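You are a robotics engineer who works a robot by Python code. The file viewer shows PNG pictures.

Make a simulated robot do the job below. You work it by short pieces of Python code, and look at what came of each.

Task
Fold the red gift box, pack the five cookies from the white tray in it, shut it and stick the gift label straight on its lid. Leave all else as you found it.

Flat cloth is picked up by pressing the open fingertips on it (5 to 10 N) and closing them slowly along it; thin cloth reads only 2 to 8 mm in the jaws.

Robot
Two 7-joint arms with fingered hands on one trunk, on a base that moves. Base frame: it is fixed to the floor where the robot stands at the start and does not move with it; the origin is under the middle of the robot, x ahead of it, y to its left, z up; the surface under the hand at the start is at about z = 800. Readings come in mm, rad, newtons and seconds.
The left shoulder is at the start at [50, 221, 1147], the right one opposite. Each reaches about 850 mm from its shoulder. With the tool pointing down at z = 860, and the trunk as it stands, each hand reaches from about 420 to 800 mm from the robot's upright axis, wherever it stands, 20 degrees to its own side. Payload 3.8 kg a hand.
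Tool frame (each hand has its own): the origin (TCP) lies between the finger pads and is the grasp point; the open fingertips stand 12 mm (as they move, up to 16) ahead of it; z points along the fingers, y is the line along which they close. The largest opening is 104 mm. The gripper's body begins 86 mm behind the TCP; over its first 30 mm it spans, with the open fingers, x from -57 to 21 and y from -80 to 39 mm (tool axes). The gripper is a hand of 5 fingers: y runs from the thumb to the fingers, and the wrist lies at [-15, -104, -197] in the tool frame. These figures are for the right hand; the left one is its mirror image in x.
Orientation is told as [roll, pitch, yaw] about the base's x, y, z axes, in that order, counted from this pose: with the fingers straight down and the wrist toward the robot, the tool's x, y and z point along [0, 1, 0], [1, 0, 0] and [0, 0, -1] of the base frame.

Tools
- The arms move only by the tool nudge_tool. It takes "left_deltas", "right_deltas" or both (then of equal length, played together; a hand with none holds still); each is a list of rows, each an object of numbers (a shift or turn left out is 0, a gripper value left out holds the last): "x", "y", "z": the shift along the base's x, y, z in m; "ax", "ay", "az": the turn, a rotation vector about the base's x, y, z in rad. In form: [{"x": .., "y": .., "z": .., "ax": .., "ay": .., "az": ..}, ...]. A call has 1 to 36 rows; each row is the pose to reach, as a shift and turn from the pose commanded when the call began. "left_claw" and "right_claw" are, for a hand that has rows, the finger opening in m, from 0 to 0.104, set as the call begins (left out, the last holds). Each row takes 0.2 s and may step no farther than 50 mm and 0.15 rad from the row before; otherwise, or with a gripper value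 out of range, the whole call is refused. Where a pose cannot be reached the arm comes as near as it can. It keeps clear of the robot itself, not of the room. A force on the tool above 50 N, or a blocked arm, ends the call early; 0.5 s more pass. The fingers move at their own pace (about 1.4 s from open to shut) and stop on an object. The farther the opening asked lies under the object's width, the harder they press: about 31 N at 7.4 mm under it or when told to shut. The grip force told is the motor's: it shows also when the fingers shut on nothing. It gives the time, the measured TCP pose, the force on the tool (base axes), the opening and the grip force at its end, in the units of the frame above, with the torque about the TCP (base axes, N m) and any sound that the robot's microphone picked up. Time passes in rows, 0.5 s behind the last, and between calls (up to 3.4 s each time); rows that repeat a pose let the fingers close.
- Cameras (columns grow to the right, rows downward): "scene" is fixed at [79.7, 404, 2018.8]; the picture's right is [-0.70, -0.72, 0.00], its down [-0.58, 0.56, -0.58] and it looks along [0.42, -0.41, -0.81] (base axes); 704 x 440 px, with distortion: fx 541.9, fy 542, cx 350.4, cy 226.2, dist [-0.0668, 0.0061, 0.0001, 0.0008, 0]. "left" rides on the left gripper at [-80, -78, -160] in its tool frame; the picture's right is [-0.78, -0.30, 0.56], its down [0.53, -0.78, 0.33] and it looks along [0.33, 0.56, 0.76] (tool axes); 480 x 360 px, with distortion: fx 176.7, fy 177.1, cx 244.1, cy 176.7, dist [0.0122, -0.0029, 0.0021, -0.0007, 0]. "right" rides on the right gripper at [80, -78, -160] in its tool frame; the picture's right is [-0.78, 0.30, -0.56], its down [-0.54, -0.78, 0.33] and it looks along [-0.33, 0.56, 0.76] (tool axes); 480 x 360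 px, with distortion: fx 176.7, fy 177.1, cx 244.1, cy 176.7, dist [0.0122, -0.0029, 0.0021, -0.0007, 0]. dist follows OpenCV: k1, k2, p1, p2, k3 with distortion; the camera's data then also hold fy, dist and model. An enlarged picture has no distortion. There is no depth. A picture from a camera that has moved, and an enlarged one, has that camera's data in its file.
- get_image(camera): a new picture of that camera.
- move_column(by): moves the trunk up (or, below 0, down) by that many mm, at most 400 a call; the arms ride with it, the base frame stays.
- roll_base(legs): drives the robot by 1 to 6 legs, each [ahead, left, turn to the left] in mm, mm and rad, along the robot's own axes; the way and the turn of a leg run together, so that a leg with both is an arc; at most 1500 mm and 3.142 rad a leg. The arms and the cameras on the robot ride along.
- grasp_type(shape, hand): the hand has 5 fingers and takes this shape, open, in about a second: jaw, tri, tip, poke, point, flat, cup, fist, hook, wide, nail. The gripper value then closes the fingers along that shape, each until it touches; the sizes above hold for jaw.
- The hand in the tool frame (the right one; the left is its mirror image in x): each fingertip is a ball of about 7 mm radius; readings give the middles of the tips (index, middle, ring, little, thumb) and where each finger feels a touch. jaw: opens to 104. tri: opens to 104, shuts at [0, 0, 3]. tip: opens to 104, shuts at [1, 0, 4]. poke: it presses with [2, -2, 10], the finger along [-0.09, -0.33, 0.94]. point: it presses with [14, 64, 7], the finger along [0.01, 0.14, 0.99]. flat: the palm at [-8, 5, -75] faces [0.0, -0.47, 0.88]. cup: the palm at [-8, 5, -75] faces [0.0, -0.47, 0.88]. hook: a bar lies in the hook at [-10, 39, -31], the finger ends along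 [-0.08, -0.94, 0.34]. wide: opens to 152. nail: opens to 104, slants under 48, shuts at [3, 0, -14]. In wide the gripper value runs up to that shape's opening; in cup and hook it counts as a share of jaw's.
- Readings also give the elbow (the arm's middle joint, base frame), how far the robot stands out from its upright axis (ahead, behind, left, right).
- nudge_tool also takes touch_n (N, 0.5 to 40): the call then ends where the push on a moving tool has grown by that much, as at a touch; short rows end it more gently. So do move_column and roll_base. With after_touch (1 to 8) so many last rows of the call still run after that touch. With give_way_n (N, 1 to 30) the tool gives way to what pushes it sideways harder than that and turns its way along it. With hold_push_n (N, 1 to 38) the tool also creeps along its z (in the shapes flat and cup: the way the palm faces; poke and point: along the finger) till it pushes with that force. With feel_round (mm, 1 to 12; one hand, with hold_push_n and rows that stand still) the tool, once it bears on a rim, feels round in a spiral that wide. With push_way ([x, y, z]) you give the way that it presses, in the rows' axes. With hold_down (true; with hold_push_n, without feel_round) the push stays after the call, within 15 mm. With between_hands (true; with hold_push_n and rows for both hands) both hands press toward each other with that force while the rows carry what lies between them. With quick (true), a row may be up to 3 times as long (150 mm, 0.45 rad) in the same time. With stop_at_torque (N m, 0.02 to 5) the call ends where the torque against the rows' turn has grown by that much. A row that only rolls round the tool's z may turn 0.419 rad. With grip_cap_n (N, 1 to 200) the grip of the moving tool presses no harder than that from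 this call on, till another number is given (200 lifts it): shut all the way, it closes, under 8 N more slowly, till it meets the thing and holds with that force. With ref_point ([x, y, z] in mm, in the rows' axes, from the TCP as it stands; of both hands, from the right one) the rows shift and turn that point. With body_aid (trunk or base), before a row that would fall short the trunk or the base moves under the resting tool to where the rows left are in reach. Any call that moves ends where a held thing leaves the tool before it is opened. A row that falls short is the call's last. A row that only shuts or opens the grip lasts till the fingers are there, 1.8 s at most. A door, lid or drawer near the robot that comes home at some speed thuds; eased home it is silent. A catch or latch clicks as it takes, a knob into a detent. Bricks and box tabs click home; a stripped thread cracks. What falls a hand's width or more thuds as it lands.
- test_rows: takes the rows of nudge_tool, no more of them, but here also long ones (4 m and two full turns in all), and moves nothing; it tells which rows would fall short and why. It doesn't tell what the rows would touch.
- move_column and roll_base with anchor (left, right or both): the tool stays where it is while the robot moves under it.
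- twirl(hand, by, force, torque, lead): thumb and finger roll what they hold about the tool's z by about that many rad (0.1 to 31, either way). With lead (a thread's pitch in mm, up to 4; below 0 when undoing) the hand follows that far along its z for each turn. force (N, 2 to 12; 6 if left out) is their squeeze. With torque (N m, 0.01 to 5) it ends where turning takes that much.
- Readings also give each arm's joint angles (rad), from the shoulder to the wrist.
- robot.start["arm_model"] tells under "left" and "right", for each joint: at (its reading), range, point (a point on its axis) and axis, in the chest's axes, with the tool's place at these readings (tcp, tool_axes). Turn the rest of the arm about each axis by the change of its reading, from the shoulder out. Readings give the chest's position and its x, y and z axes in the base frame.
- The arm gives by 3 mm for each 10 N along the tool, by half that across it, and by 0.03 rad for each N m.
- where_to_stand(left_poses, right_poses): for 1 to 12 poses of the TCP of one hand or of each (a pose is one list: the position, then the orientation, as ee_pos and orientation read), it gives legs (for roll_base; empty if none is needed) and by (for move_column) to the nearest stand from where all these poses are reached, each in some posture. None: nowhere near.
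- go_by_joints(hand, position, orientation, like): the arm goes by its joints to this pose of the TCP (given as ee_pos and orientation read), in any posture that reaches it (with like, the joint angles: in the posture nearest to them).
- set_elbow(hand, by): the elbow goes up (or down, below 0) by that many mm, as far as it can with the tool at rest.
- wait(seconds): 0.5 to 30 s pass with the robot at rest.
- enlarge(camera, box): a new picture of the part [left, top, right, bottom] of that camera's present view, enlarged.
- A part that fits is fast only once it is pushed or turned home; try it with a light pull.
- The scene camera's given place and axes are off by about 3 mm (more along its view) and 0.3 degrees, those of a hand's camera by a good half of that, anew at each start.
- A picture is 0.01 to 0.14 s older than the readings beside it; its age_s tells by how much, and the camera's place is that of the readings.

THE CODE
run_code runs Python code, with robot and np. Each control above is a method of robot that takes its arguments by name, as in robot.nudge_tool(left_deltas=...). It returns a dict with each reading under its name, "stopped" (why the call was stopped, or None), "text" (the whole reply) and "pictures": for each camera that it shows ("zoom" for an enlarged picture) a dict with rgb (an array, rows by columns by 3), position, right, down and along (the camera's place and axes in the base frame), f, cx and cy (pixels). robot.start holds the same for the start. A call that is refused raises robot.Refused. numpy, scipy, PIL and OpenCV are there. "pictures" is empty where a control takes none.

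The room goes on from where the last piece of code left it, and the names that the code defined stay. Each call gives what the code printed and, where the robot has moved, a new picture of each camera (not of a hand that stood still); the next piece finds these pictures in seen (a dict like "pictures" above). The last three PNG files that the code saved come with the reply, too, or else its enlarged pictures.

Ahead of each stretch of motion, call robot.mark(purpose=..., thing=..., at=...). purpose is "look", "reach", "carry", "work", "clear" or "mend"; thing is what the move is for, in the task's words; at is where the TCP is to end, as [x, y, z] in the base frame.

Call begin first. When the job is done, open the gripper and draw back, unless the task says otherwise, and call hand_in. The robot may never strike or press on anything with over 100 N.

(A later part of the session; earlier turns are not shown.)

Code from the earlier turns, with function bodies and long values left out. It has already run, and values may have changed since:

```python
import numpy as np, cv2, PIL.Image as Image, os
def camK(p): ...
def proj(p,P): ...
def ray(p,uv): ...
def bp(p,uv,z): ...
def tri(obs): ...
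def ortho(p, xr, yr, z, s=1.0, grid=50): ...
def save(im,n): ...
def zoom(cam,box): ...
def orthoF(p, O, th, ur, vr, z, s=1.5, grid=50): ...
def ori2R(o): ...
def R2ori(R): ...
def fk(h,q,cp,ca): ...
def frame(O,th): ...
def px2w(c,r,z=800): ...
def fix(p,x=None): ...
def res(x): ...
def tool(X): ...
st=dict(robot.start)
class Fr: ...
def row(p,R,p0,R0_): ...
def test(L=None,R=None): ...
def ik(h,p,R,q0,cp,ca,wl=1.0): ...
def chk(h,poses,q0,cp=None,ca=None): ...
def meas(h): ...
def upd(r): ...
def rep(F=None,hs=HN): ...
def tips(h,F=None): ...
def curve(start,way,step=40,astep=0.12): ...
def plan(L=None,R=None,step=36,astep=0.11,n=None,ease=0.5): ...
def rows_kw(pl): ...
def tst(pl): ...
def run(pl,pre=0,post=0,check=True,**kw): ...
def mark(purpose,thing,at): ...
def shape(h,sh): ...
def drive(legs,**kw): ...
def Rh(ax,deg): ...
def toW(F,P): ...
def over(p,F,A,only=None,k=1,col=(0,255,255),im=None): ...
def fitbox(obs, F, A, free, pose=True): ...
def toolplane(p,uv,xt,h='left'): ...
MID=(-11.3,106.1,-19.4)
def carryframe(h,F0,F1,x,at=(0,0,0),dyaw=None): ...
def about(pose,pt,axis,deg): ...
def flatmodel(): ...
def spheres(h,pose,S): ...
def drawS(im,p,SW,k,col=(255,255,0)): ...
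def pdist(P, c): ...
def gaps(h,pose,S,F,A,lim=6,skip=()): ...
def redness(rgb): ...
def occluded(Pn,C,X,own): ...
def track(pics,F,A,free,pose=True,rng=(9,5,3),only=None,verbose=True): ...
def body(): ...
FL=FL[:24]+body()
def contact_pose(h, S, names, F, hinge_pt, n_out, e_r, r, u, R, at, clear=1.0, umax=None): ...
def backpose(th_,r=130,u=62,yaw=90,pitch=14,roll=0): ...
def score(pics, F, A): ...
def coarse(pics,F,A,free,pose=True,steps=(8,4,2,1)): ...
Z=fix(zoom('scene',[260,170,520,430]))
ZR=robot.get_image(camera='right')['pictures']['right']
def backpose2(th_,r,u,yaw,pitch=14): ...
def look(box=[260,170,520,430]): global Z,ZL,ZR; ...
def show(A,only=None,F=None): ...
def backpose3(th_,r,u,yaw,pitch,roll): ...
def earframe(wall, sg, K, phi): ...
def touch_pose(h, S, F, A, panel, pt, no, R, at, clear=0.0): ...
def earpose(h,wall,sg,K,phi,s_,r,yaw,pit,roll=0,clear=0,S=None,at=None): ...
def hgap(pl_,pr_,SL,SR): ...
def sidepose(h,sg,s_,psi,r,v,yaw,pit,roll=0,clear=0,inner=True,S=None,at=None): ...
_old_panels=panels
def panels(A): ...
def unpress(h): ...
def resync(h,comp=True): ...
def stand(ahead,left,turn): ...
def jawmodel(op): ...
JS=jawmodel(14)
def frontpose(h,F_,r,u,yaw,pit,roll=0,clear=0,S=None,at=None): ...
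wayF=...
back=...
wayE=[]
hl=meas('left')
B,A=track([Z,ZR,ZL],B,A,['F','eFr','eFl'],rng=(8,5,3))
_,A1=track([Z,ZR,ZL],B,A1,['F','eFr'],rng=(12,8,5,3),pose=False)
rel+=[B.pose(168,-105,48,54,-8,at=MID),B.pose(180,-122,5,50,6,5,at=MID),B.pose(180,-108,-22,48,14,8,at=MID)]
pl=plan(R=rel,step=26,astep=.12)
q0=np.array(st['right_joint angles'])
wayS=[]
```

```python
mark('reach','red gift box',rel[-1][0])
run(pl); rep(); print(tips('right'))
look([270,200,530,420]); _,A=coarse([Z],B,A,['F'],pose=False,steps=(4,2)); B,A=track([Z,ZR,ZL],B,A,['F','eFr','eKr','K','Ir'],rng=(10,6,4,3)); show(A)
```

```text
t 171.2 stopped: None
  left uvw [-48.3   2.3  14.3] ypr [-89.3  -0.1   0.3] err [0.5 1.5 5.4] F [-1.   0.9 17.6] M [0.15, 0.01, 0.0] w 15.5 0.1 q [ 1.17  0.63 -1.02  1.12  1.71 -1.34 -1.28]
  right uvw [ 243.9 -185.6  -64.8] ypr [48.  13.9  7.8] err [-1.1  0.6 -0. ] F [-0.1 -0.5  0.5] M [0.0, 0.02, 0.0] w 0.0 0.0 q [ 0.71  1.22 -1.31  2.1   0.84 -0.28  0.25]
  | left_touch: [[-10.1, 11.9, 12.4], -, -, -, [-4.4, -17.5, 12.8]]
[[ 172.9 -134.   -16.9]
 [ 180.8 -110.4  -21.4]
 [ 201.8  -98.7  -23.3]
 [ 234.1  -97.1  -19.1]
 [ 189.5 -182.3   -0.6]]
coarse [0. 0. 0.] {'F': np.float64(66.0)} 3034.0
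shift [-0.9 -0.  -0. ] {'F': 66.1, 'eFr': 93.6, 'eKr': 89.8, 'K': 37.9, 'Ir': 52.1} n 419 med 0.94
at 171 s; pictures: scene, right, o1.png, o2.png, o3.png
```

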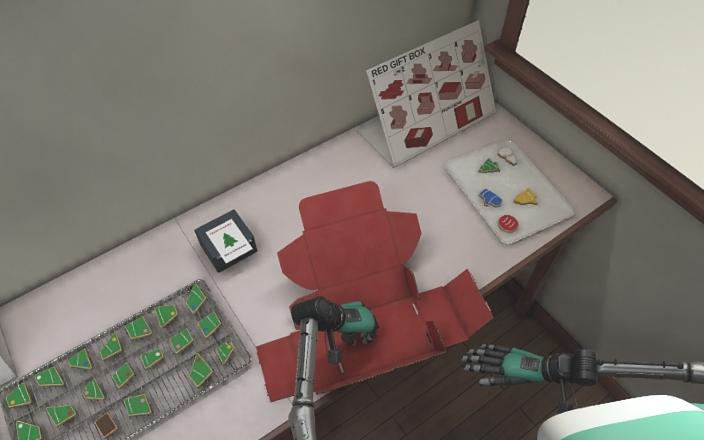

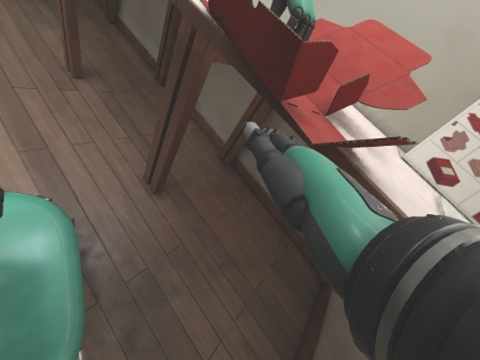

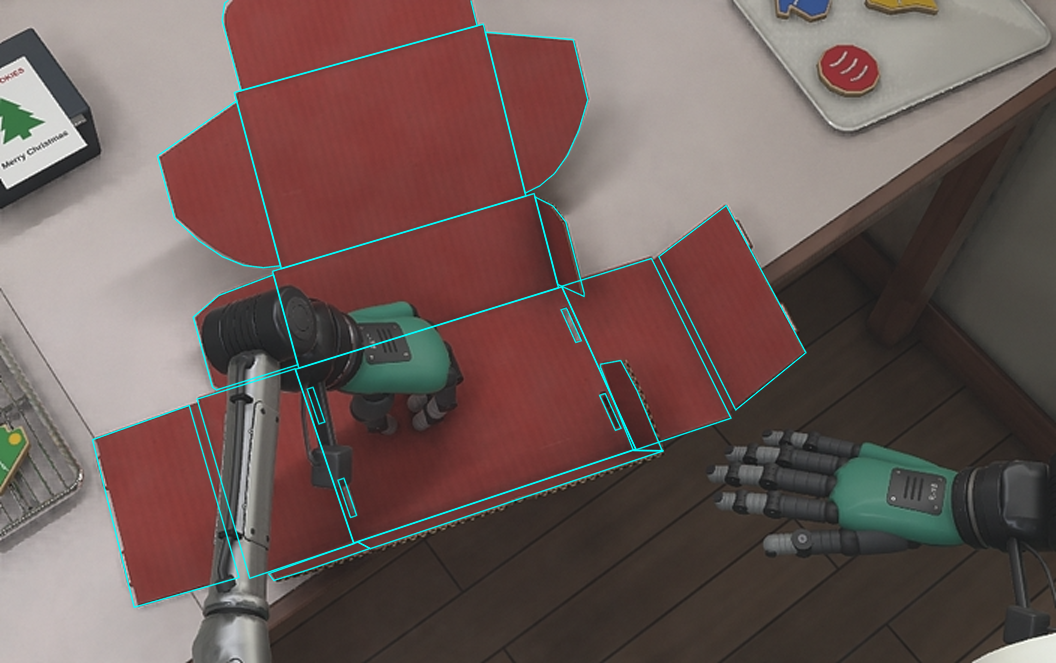

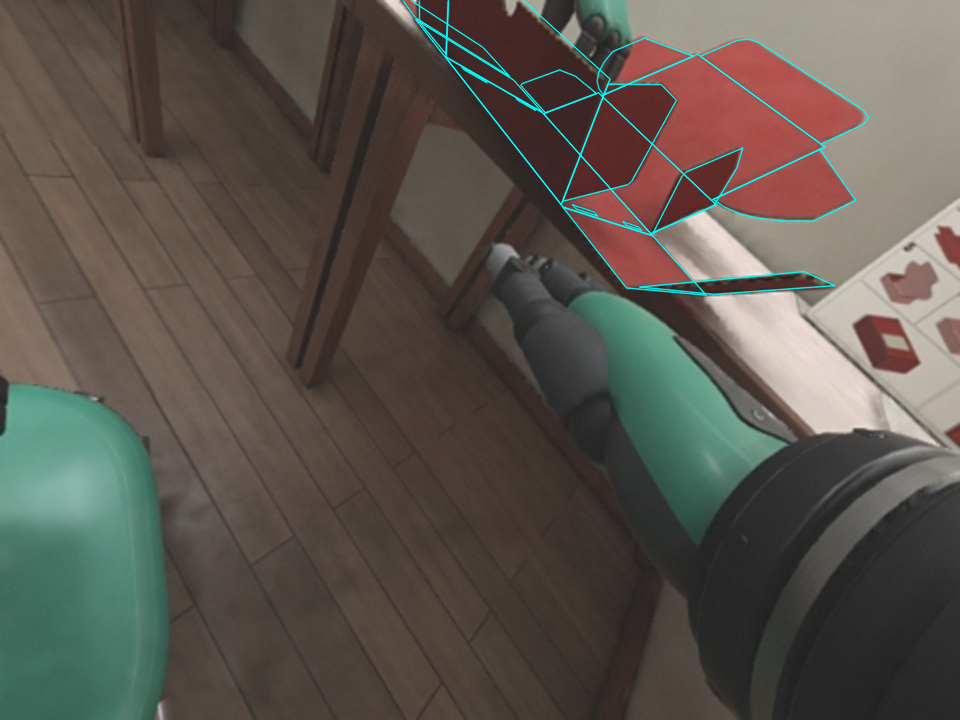

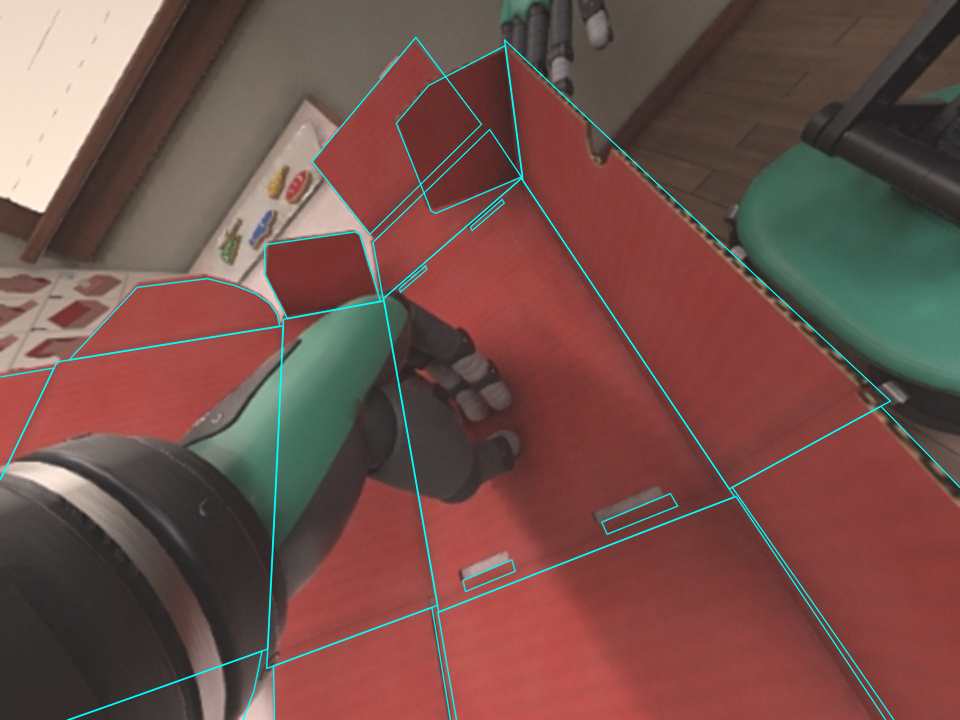

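```python
import inspect
print(B.o if hasattr(B,'o') else vars(B), A)
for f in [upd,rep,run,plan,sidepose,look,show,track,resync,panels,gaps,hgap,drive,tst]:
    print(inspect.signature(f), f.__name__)
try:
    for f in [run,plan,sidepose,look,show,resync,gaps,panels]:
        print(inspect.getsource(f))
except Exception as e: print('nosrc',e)
print(len(wayS))
look([200,80,560,380])
```

```text
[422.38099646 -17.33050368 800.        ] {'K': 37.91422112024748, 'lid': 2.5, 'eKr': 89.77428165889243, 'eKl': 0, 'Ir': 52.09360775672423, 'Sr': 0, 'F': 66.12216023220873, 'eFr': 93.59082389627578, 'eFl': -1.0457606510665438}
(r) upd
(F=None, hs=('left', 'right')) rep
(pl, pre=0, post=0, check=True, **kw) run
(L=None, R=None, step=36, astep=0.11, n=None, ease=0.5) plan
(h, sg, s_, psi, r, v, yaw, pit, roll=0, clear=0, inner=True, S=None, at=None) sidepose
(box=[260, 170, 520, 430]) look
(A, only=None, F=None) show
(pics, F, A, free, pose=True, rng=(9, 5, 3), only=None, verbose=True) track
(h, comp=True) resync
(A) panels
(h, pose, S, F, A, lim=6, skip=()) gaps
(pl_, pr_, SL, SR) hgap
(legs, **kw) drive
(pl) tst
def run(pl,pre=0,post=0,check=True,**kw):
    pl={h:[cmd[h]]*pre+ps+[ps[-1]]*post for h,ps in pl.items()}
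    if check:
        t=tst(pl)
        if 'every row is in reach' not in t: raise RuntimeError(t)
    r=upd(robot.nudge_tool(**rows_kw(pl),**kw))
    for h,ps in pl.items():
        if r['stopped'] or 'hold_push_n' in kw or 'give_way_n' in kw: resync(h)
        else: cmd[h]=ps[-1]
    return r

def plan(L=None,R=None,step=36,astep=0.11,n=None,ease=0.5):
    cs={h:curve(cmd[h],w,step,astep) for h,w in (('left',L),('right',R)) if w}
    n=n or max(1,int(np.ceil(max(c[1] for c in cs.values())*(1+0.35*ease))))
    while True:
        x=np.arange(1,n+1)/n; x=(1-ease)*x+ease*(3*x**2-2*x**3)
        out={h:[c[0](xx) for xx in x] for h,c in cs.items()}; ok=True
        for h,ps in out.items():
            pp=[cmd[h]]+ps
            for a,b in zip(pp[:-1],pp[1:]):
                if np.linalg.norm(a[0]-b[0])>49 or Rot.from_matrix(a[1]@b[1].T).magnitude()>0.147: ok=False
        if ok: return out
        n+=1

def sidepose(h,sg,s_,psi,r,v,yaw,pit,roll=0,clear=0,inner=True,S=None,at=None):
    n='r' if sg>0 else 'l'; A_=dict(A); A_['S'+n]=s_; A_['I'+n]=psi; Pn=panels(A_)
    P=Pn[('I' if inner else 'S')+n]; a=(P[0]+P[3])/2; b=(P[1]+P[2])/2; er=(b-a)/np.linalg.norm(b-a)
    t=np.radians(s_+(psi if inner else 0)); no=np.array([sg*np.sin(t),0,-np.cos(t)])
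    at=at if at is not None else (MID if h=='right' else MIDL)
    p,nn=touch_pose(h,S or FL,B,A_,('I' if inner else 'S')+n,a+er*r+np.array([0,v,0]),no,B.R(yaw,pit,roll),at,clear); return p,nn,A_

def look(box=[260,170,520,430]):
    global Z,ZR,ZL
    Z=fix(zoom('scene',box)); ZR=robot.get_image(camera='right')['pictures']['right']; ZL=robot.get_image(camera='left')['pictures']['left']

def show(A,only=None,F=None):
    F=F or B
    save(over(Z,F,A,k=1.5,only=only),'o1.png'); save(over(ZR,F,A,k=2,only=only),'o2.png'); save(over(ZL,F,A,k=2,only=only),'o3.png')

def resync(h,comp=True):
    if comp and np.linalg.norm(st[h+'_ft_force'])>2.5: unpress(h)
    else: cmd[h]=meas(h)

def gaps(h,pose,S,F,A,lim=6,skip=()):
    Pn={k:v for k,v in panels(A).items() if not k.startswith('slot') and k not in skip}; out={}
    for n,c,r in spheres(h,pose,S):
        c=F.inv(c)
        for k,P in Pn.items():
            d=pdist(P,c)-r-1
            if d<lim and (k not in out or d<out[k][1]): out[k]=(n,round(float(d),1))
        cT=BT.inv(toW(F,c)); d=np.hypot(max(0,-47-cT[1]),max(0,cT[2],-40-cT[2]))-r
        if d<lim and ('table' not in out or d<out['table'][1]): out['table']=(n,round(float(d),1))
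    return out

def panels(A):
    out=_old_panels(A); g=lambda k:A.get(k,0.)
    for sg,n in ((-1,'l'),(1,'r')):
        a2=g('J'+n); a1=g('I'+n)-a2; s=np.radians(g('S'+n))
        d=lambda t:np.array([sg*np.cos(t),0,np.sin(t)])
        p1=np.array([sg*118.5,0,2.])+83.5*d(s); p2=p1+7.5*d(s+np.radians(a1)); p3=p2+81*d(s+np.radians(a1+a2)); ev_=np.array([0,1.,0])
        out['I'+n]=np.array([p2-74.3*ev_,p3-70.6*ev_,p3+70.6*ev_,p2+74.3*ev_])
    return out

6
at 171 s; pictures: 287_zoom.png
```

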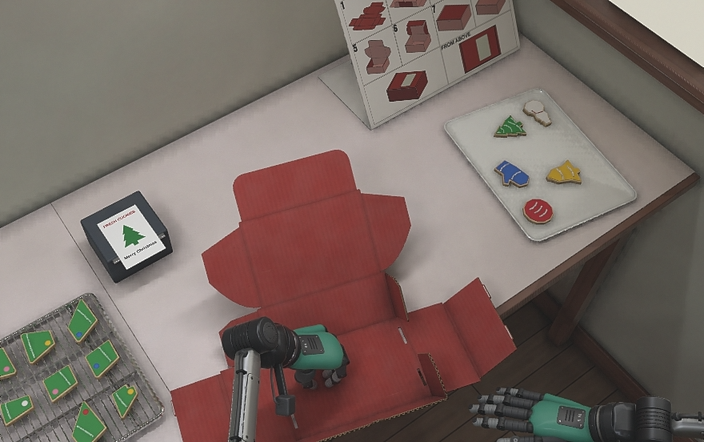

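```python
look([260,170,520,430]); show(A)
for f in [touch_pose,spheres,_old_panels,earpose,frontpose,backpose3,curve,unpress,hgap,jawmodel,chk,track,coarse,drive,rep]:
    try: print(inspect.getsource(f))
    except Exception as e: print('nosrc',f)
pl=plan(R=wayS); print(len(pl['right']), tst(pl))
rep(B)
```

```text
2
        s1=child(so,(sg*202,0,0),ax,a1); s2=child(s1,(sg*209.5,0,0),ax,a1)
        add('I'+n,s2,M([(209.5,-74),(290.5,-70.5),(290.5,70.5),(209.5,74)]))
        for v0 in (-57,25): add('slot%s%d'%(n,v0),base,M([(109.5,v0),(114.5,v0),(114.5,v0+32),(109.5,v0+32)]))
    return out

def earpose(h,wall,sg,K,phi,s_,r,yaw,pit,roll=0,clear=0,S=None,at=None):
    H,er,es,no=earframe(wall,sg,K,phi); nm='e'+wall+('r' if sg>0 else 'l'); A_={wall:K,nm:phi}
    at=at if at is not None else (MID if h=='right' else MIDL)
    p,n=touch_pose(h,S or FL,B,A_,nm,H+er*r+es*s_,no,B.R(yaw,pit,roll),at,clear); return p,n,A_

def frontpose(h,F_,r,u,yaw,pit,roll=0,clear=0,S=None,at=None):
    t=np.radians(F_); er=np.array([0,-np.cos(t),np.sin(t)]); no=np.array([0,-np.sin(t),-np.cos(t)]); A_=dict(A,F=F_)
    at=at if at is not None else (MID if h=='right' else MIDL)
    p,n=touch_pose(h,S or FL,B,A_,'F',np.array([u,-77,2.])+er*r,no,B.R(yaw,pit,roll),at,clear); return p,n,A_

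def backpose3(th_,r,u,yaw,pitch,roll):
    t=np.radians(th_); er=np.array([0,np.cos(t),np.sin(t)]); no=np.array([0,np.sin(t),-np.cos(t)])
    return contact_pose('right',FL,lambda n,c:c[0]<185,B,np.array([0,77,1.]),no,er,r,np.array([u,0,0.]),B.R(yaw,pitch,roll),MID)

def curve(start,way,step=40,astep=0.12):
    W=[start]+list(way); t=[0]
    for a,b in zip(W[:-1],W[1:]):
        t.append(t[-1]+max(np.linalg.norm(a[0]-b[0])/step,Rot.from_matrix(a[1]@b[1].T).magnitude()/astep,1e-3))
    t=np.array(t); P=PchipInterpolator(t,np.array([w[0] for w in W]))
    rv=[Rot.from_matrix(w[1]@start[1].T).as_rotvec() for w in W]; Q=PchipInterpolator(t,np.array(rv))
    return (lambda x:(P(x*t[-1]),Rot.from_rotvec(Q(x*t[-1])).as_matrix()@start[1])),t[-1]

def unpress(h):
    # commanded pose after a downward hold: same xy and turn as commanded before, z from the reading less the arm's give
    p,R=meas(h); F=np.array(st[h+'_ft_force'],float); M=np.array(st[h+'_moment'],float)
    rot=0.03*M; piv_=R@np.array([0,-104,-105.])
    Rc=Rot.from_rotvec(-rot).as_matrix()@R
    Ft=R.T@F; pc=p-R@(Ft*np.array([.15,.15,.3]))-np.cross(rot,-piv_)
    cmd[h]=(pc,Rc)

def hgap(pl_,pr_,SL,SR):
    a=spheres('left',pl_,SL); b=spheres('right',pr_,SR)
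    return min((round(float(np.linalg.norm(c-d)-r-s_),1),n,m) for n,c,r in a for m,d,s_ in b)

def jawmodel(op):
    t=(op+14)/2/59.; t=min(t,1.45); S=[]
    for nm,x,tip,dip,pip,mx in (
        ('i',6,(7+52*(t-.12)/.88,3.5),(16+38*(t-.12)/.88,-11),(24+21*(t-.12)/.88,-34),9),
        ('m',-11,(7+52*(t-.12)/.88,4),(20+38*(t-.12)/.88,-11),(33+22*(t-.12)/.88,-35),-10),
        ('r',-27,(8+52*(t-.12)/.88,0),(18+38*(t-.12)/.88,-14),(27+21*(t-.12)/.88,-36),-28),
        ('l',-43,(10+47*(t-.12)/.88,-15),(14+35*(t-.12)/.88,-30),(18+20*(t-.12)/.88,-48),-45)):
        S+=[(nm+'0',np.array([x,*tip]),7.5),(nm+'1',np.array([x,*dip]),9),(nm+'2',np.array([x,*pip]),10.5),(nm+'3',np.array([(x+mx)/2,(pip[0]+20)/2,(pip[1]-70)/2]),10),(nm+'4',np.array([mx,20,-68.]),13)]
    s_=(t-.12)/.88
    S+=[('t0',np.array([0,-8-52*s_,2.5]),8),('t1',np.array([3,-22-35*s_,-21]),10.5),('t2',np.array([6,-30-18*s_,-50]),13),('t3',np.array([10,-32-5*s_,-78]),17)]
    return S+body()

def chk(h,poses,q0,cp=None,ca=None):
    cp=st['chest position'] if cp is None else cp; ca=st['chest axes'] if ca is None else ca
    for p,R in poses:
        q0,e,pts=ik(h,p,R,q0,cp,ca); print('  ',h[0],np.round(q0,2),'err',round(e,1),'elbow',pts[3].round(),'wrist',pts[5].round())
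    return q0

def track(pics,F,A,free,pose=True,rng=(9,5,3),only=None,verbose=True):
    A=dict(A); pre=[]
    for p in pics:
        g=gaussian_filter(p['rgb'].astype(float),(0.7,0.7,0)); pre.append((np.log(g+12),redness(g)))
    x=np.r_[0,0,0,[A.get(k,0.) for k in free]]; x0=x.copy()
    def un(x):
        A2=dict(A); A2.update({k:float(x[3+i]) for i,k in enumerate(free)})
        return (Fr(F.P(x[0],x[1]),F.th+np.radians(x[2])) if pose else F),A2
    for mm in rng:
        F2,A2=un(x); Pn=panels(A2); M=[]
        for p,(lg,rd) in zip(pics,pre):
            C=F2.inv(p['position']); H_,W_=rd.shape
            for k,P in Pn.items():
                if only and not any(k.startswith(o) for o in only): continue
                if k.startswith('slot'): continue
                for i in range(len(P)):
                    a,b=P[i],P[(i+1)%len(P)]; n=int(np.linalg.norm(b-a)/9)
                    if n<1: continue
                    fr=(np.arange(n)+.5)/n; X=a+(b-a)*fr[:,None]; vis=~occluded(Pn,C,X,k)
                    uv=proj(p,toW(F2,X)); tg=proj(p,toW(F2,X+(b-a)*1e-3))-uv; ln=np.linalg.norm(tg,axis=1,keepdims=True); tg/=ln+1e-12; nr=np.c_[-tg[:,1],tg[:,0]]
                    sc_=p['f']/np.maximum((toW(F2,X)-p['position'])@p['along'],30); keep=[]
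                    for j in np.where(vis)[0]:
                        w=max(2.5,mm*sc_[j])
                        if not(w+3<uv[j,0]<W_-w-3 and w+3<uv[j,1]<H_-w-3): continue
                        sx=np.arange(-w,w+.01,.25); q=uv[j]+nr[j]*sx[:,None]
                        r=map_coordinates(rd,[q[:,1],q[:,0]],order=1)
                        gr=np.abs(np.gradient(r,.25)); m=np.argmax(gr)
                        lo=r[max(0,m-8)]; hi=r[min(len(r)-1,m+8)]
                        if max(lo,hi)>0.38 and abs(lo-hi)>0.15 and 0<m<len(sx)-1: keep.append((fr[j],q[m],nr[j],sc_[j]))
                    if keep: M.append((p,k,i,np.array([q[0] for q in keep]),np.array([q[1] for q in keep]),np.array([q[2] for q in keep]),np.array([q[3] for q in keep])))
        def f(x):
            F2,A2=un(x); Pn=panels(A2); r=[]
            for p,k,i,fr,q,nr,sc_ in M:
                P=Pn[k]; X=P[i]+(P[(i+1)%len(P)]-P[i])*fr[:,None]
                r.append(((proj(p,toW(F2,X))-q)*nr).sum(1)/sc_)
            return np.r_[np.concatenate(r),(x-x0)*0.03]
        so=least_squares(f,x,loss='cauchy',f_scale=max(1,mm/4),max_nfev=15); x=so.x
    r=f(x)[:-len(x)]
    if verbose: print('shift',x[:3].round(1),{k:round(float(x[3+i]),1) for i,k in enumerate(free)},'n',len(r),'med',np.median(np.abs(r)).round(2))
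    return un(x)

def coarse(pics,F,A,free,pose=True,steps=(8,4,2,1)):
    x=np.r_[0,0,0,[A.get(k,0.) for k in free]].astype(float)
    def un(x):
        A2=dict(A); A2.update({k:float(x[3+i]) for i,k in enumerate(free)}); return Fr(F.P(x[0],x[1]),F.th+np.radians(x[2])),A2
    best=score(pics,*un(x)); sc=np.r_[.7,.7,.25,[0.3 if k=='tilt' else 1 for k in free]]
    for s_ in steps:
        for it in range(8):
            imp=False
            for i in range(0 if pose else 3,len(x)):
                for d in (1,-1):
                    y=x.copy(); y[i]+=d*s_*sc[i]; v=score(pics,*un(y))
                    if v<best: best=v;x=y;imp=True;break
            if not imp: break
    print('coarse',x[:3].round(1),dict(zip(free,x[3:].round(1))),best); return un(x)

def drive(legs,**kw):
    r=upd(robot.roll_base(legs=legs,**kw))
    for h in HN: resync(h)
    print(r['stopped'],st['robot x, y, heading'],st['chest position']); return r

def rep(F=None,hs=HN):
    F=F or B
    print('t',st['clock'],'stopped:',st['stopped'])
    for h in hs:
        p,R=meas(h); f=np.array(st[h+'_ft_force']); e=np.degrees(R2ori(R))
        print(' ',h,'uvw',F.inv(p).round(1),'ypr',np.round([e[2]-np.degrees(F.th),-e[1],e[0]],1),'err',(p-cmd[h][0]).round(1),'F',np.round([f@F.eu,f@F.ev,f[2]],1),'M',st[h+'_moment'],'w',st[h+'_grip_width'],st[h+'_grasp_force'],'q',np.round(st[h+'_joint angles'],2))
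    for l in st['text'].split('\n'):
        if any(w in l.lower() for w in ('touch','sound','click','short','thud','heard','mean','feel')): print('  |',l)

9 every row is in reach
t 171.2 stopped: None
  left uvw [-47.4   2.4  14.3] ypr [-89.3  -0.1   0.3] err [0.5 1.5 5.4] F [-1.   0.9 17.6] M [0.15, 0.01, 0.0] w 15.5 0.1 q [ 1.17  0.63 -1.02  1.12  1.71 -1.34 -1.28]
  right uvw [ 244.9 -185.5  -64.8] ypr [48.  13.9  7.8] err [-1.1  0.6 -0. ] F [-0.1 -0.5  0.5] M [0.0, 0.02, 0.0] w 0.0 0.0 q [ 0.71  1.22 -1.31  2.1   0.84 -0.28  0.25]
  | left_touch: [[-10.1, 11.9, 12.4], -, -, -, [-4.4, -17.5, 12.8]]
at 171 s; pictures: scene, o1.png, o2.png, o3.png
```

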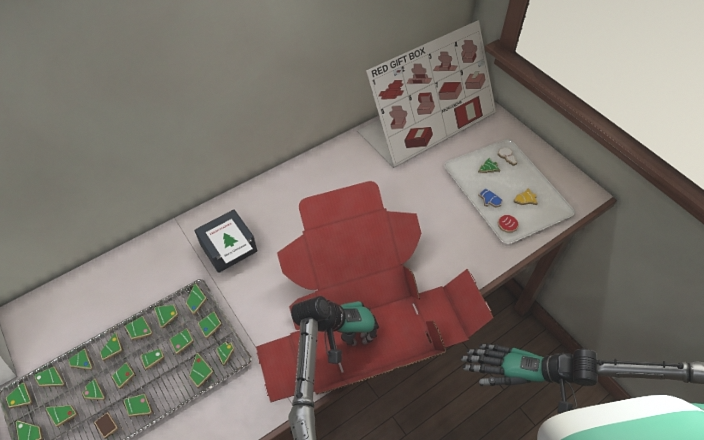

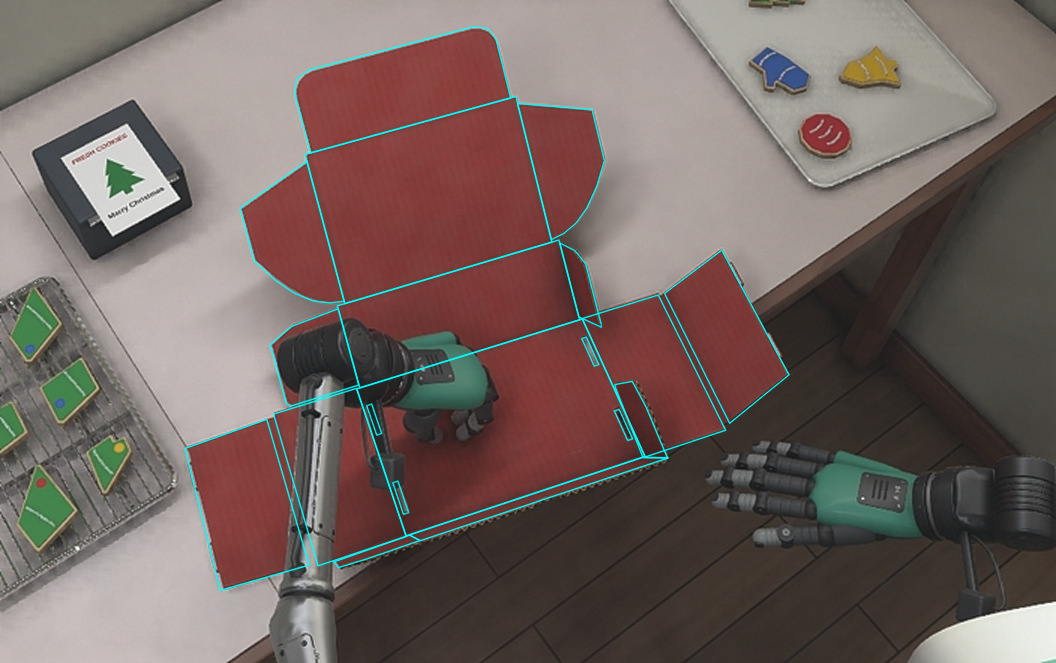

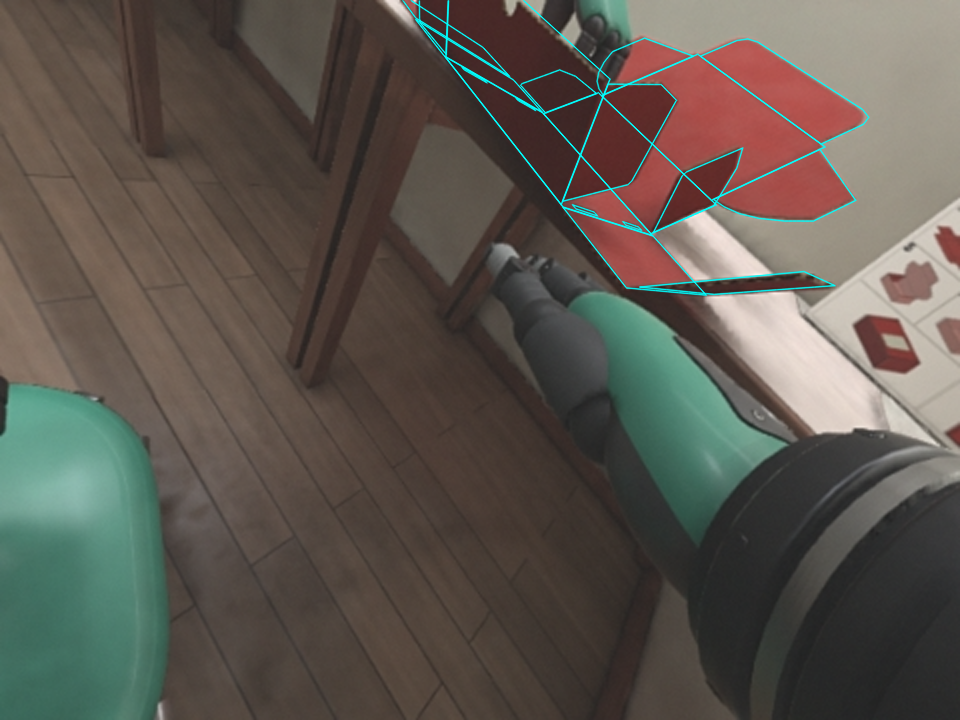

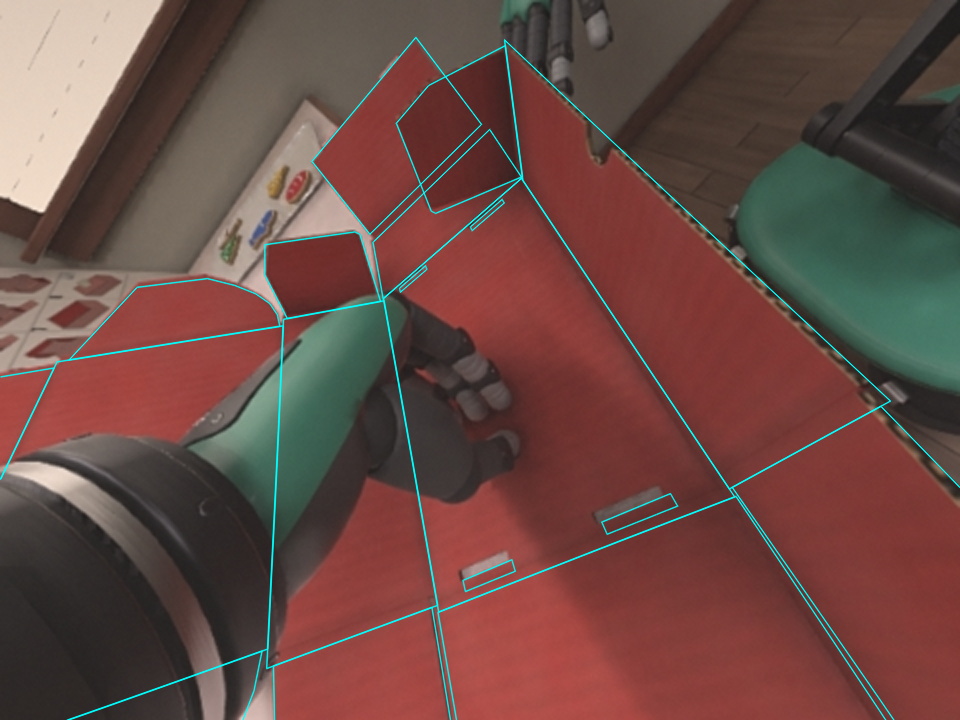

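```python
mark('work','red gift box: right side wall',wayS[-1][0])
pl=plan(R=wayS,n=14)
r=run(pl,post=1); rep(B)
look([260,170,520,430]); A1=dict(A,Sr=118); show(A1)
```

```text
t 174.7 stopped: None
  left uvw [-44.9   1.9  14.4] ypr [-89.4  -0.    0.5] err [-1.  -0.5  5.5] F [-0.9  1.4 17.7] M [0.14, 0.02, 0.0] w 13.4 0.1 q [ 1.17  0.63 -1.02  1.12  1.71 -1.34 -1.28]
  right uvw [198.8 -42.8  29.3] ypr [85.3  8.5 -0.3] err [-0.5  0.8  2.3] F [ 5.3 -0.9  1.2] M [0.23, -0.19, 0.04] w 0.0 0.0 q [ 1.29  0.76 -1.38  1.51  1.92 -0.91 -1.  ]
  | left_touch: [[-10.2, 14.8, 12.3], -, -, -, [-3.3, -18.5, 12.2]]
  | right_touch: [-, [-7.0, 112.0, -17.9], -, -, -]
at 175 s; pictures: scene, right, o1.png, o2.png, o3.png
```

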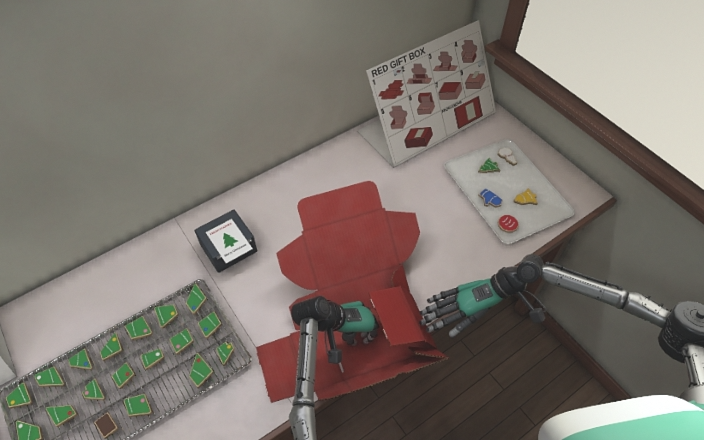

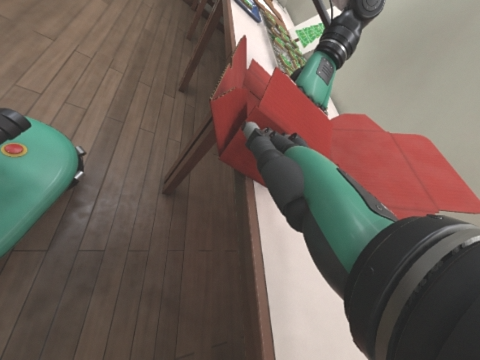

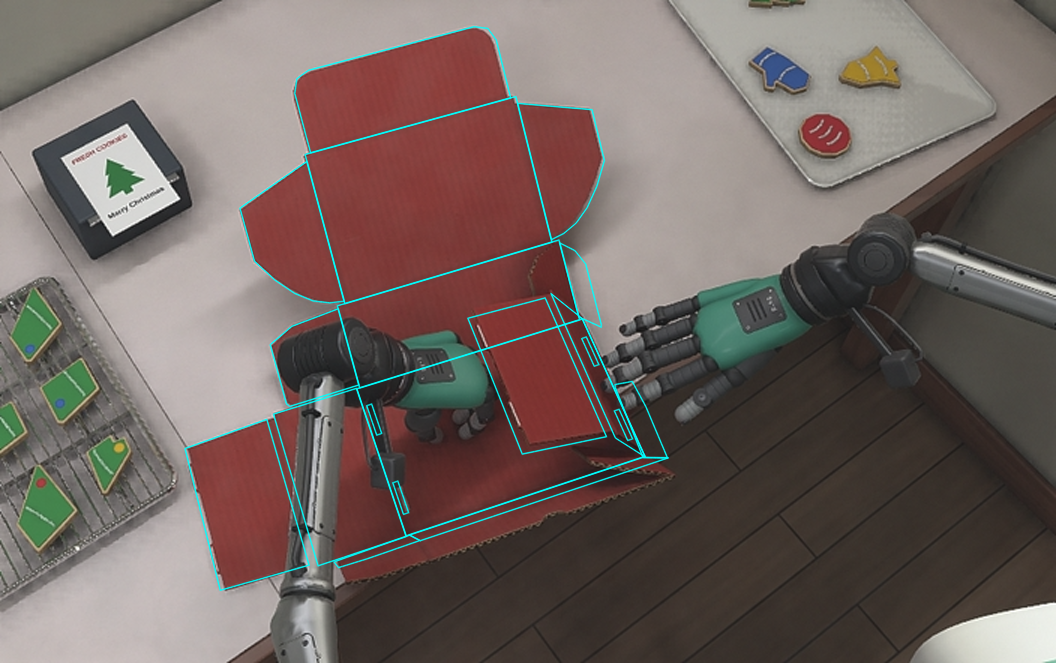

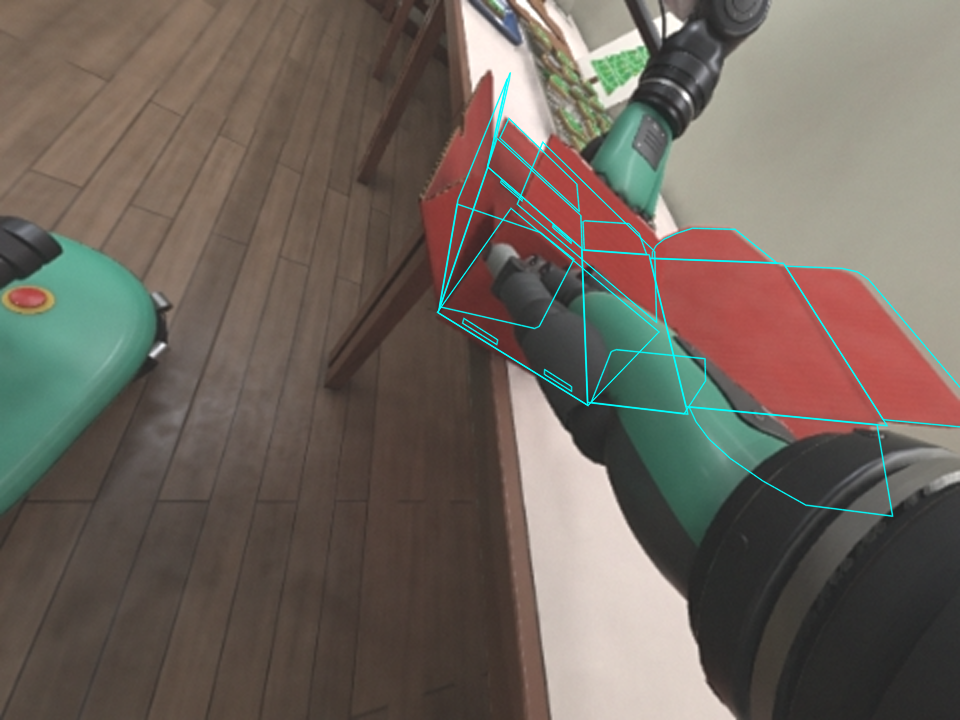

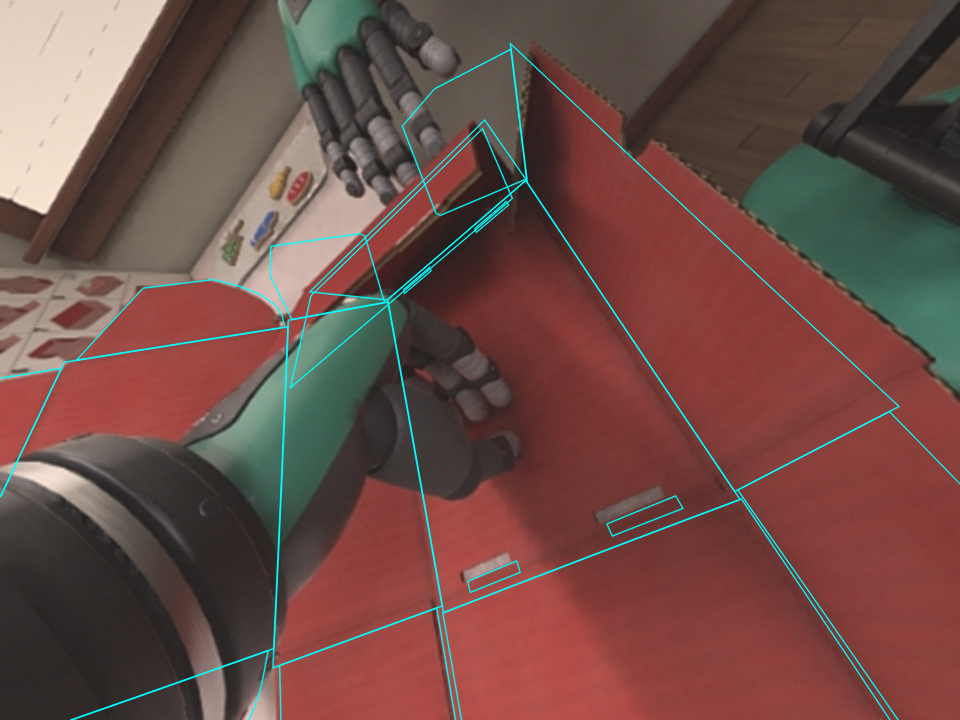

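```python
A1=dict(A,Sr=116,F=50,eFr=135,eKr=125)
fr=['Sr','Ir','F','eFr','eKr','K']
B1,A1=coarse([Z,ZR,ZL],B,A1,fr,pose=False); B1,A1=track([Z,ZR,ZL],B1,A1,fr); show(A1,F=B1)
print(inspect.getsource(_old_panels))
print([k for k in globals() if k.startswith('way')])
```

```text
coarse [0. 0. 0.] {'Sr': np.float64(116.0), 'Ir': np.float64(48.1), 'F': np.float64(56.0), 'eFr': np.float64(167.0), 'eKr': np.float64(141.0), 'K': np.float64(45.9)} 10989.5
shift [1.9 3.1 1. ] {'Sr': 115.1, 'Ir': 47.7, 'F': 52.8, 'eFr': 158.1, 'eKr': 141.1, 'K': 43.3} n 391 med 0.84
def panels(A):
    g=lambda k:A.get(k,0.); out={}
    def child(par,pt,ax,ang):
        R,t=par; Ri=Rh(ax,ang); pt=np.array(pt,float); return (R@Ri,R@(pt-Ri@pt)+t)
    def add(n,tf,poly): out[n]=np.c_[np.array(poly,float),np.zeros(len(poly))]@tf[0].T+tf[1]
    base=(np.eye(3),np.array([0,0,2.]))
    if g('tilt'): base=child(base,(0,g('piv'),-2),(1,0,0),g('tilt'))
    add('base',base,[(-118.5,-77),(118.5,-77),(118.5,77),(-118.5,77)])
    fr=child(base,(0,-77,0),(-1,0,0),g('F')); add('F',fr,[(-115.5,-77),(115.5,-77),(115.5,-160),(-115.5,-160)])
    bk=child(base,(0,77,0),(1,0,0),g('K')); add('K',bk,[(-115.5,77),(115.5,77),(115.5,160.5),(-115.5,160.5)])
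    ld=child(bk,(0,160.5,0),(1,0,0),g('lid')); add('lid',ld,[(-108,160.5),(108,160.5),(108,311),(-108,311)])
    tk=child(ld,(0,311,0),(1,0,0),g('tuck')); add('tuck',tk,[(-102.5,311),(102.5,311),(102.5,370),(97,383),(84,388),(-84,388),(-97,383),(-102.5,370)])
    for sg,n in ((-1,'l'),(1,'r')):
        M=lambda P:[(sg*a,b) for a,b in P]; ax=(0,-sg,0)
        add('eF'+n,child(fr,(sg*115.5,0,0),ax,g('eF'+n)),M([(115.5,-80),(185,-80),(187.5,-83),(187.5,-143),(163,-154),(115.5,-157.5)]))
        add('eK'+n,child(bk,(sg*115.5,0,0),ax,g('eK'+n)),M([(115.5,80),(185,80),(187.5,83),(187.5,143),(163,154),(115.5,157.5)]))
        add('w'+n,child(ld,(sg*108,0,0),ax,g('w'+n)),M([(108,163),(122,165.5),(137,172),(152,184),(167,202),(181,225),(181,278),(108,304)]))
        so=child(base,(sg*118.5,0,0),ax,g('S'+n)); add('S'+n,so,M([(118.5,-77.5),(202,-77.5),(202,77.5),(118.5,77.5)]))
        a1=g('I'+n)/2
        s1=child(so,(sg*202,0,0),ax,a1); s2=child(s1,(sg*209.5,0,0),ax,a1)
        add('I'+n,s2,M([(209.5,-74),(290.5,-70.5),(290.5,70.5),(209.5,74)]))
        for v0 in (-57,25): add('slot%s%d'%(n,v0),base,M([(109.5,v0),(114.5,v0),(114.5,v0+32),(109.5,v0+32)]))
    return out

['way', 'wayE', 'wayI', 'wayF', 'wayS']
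at 175 s; pictures: o1.png, o2.png, o3.png
```

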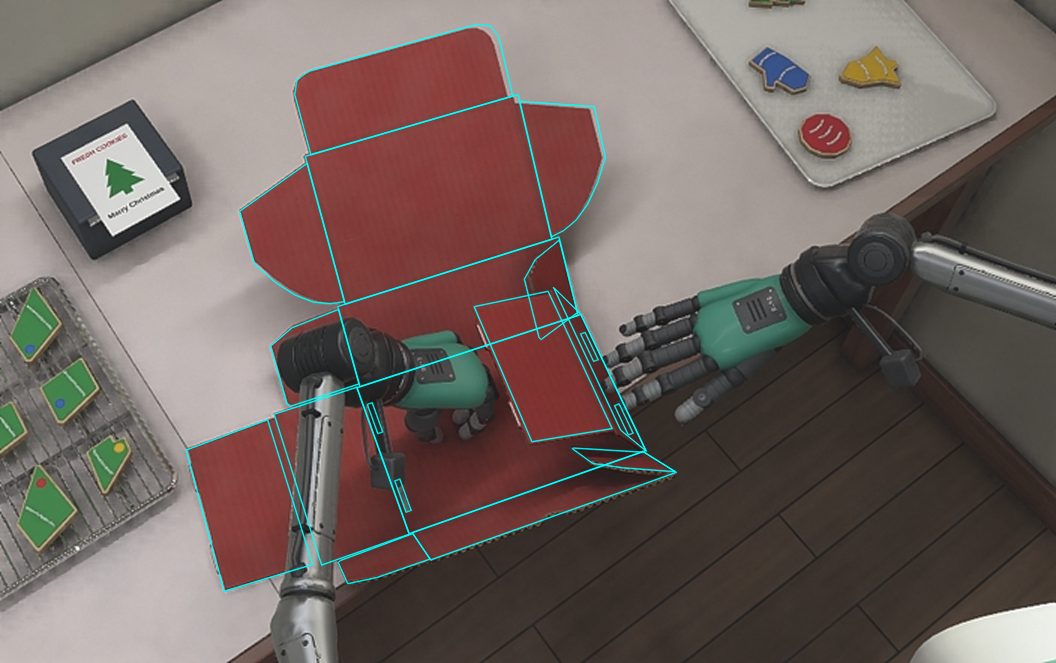

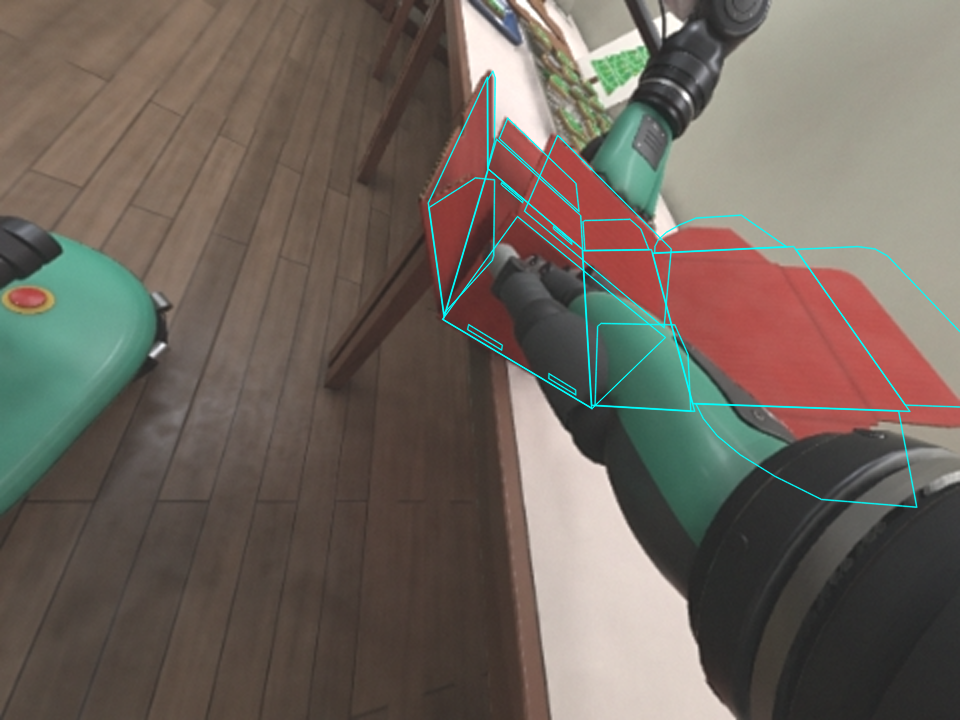

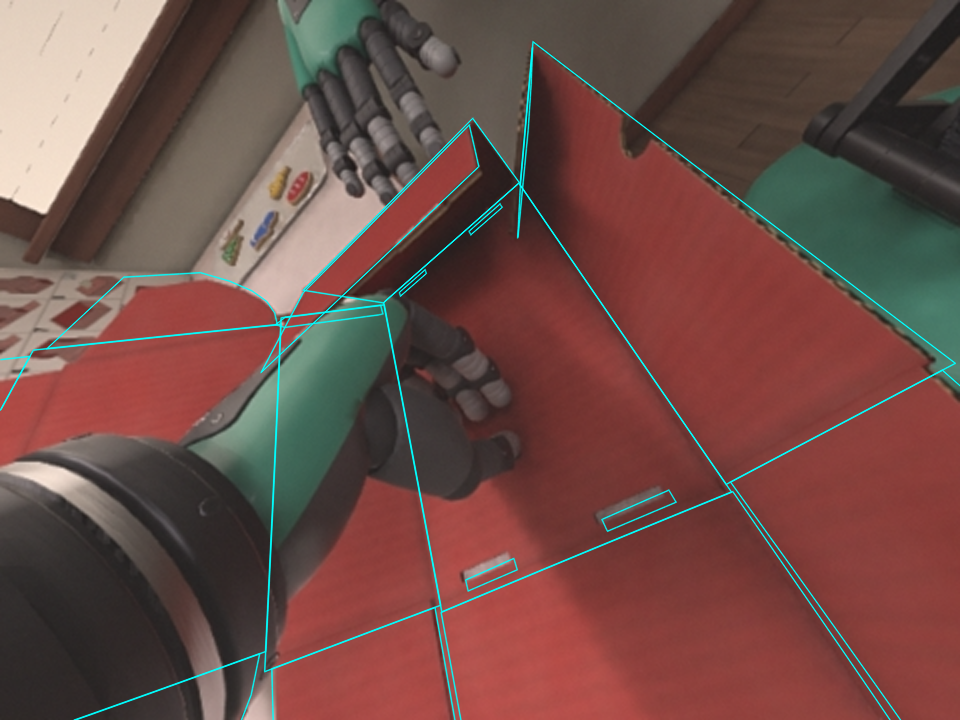

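```python
def ypr(p,F=None):
    F=F or B; e=np.degrees(R2ori(p[1])); return np.round([e[2]-np.degrees(F.th),-e[1],e[0]],0)
def desc(way,at=MID,F=None):
    F=F or B
    for p in way: print('   tip',F.inv(p[0]+p[1]@at).round(),'tcp',F.inv(p[0]).round(),'ypr',ypr(p,F))
desc(wayF); print()
Arel=dict(A,Sr=70,Ir=50,F=60,eFr=100,eKr=98)
A.update(Arel)
w=[B.pose(135,-30,52,80,9,0,at=MID),B.pose(160,-62,48,68,10,0,at=MID),B.pose(152,-112,45,52,12,0,at=MID),B.pose(118,-136,44,42,12,0,at=MID)]
for F_,r_,u_,yw,cl in [(60,62,85,34,4),(75,62,78,30,0),(89,62,75,28,0)]:
    p,n,A_=frontpose('right',F_,r_,u_,yw,12,0,cl); w.append(p); print(F_,n,gaps('right',p,FL,B,A_))
desc(w); wayN=w
pl=plan(R=w); print(len(pl['right']),tst(pl))
for p in pl['right']: print(B.inv(p[0]+p[1]@MID).round(),gaps('right',p,FL,B,A))
q=chk('right',w,np.array(st['right_joint angles']))
```

```text
tip [  32. -148.  -22.] tcp [  93. -227.  -64.] ypr [46. 14. 12.]
   tip [  32. -149.   11.] tcp [  93. -227.  -33.] ypr [46. 15. 10.]
   tip [  36. -138.   41.] tcp [  98. -215.   -2.] ypr [46. 14.  5.]
   tip [  41. -102.   68.] tcp [ 105. -179.   27.] ypr [46. 12.  0.]
   tip [ 46. -70.  67.] tcp [ 109. -151.   31.] ypr [44.  9.  0.]
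   tip [ 49. -46.  54.] tcp [ 111. -131.   29.] ypr [42.  3.  0.]

60 r0 {'F': ('r0', 5.0)}
75 r0 {'F': ('r0', 1.0)}
89 r0 {'F': ('r0', 1.0)}
   tip [135. -30.  52.] tcp [233. -59.  16.] ypr [80.  9.  0.]
   tip [160. -62.  48.] tcp [ 250. -110.   10.] ypr [68. 10.  0.]
   tip [ 152. -112.   45.] tcp [ 224. -182.    4.] ypr [52. 12.  0.]
   tip [ 118. -136.   44.] tcp [ 176. -218.    3.] ypr [42. 12.  0.]
   tip [  85. -124.   46.] tcp [ 131. -213.    5.] ypr [34. 12.  0.]
   tip [  78. -106.   59.] tcp [ 118. -198.   17.] ypr [30. 12. -0.]
   tip [ 75. -90.  64.] tcp [ 112. -183.   23.] ypr [28. 12.  0.]
12 every row is in reach
[118. -24.  56.] {'Sr': ('i0.22', -8.5)}
[136. -31.  52.] {'Sr': ('m0', -7.4)}
[147. -45.  50.] {'Sr': ('m0', 2.7)}
[158. -60.  48.] {}
[164. -77.  47.] {}
[160. -99.  46.] {}
[ 149. -115.   45.] {}
[ 128. -131.   44.] {}
[ 106. -136.   44.] {}
[  85. -125.   46.] {'F': ('r0', 5.5)}
[  78. -107.   58.] {'F': ('m0', -5.6), 'eFr': ('r0.22', -2.8)}
[ 75. -90.  64.] {'F': ('i0', -3.8), 'eFr': ('r0.22', -3.2)}
   r [ 1.    0.83 -1.05  1.61  1.72 -0.98 -0.92] err 0.0 elbow [-122. -370. 1017.] wrist [ 203. -320.  995.]
   r [ 0.72  1.02 -0.89  1.94  1.49 -0.81 -0.6 ] err 0.0 elbow [-194. -378. 1013.] wrist [ 124. -299.  987.]
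   r [ 0.41  1.13 -0.81  2.3   0.79 -0.66  0.17] err 0.0 elbow [-248. -373. 1012.] wrist [  40. -218.  975.]
   r [ 0.28  0.93 -0.85  2.43  0.29 -0.92  0.53] err 0.0 elbow [-245. -336.  958.] wrist [  17. -138.  974.]
   r [ 0.3   0.67 -0.94  2.38  0.05 -1.15  0.64] err 0.0 elbow [-212. -289.  909.] wrist [ 34. -80. 976.]
   r [ 0.36  0.57 -0.96  2.34  0.01 -1.25  0.68] err 0.0 elbow [-187. -273.  898.] wrist [ 51. -65. 989.]
   r [ 0.42  0.53 -0.97  2.3   0.01 -1.28  0.71] err 0.0 elbow [-169. -270.  897.] wrist [ 66. -61. 994.]
at 175 s; pictures: scene
```

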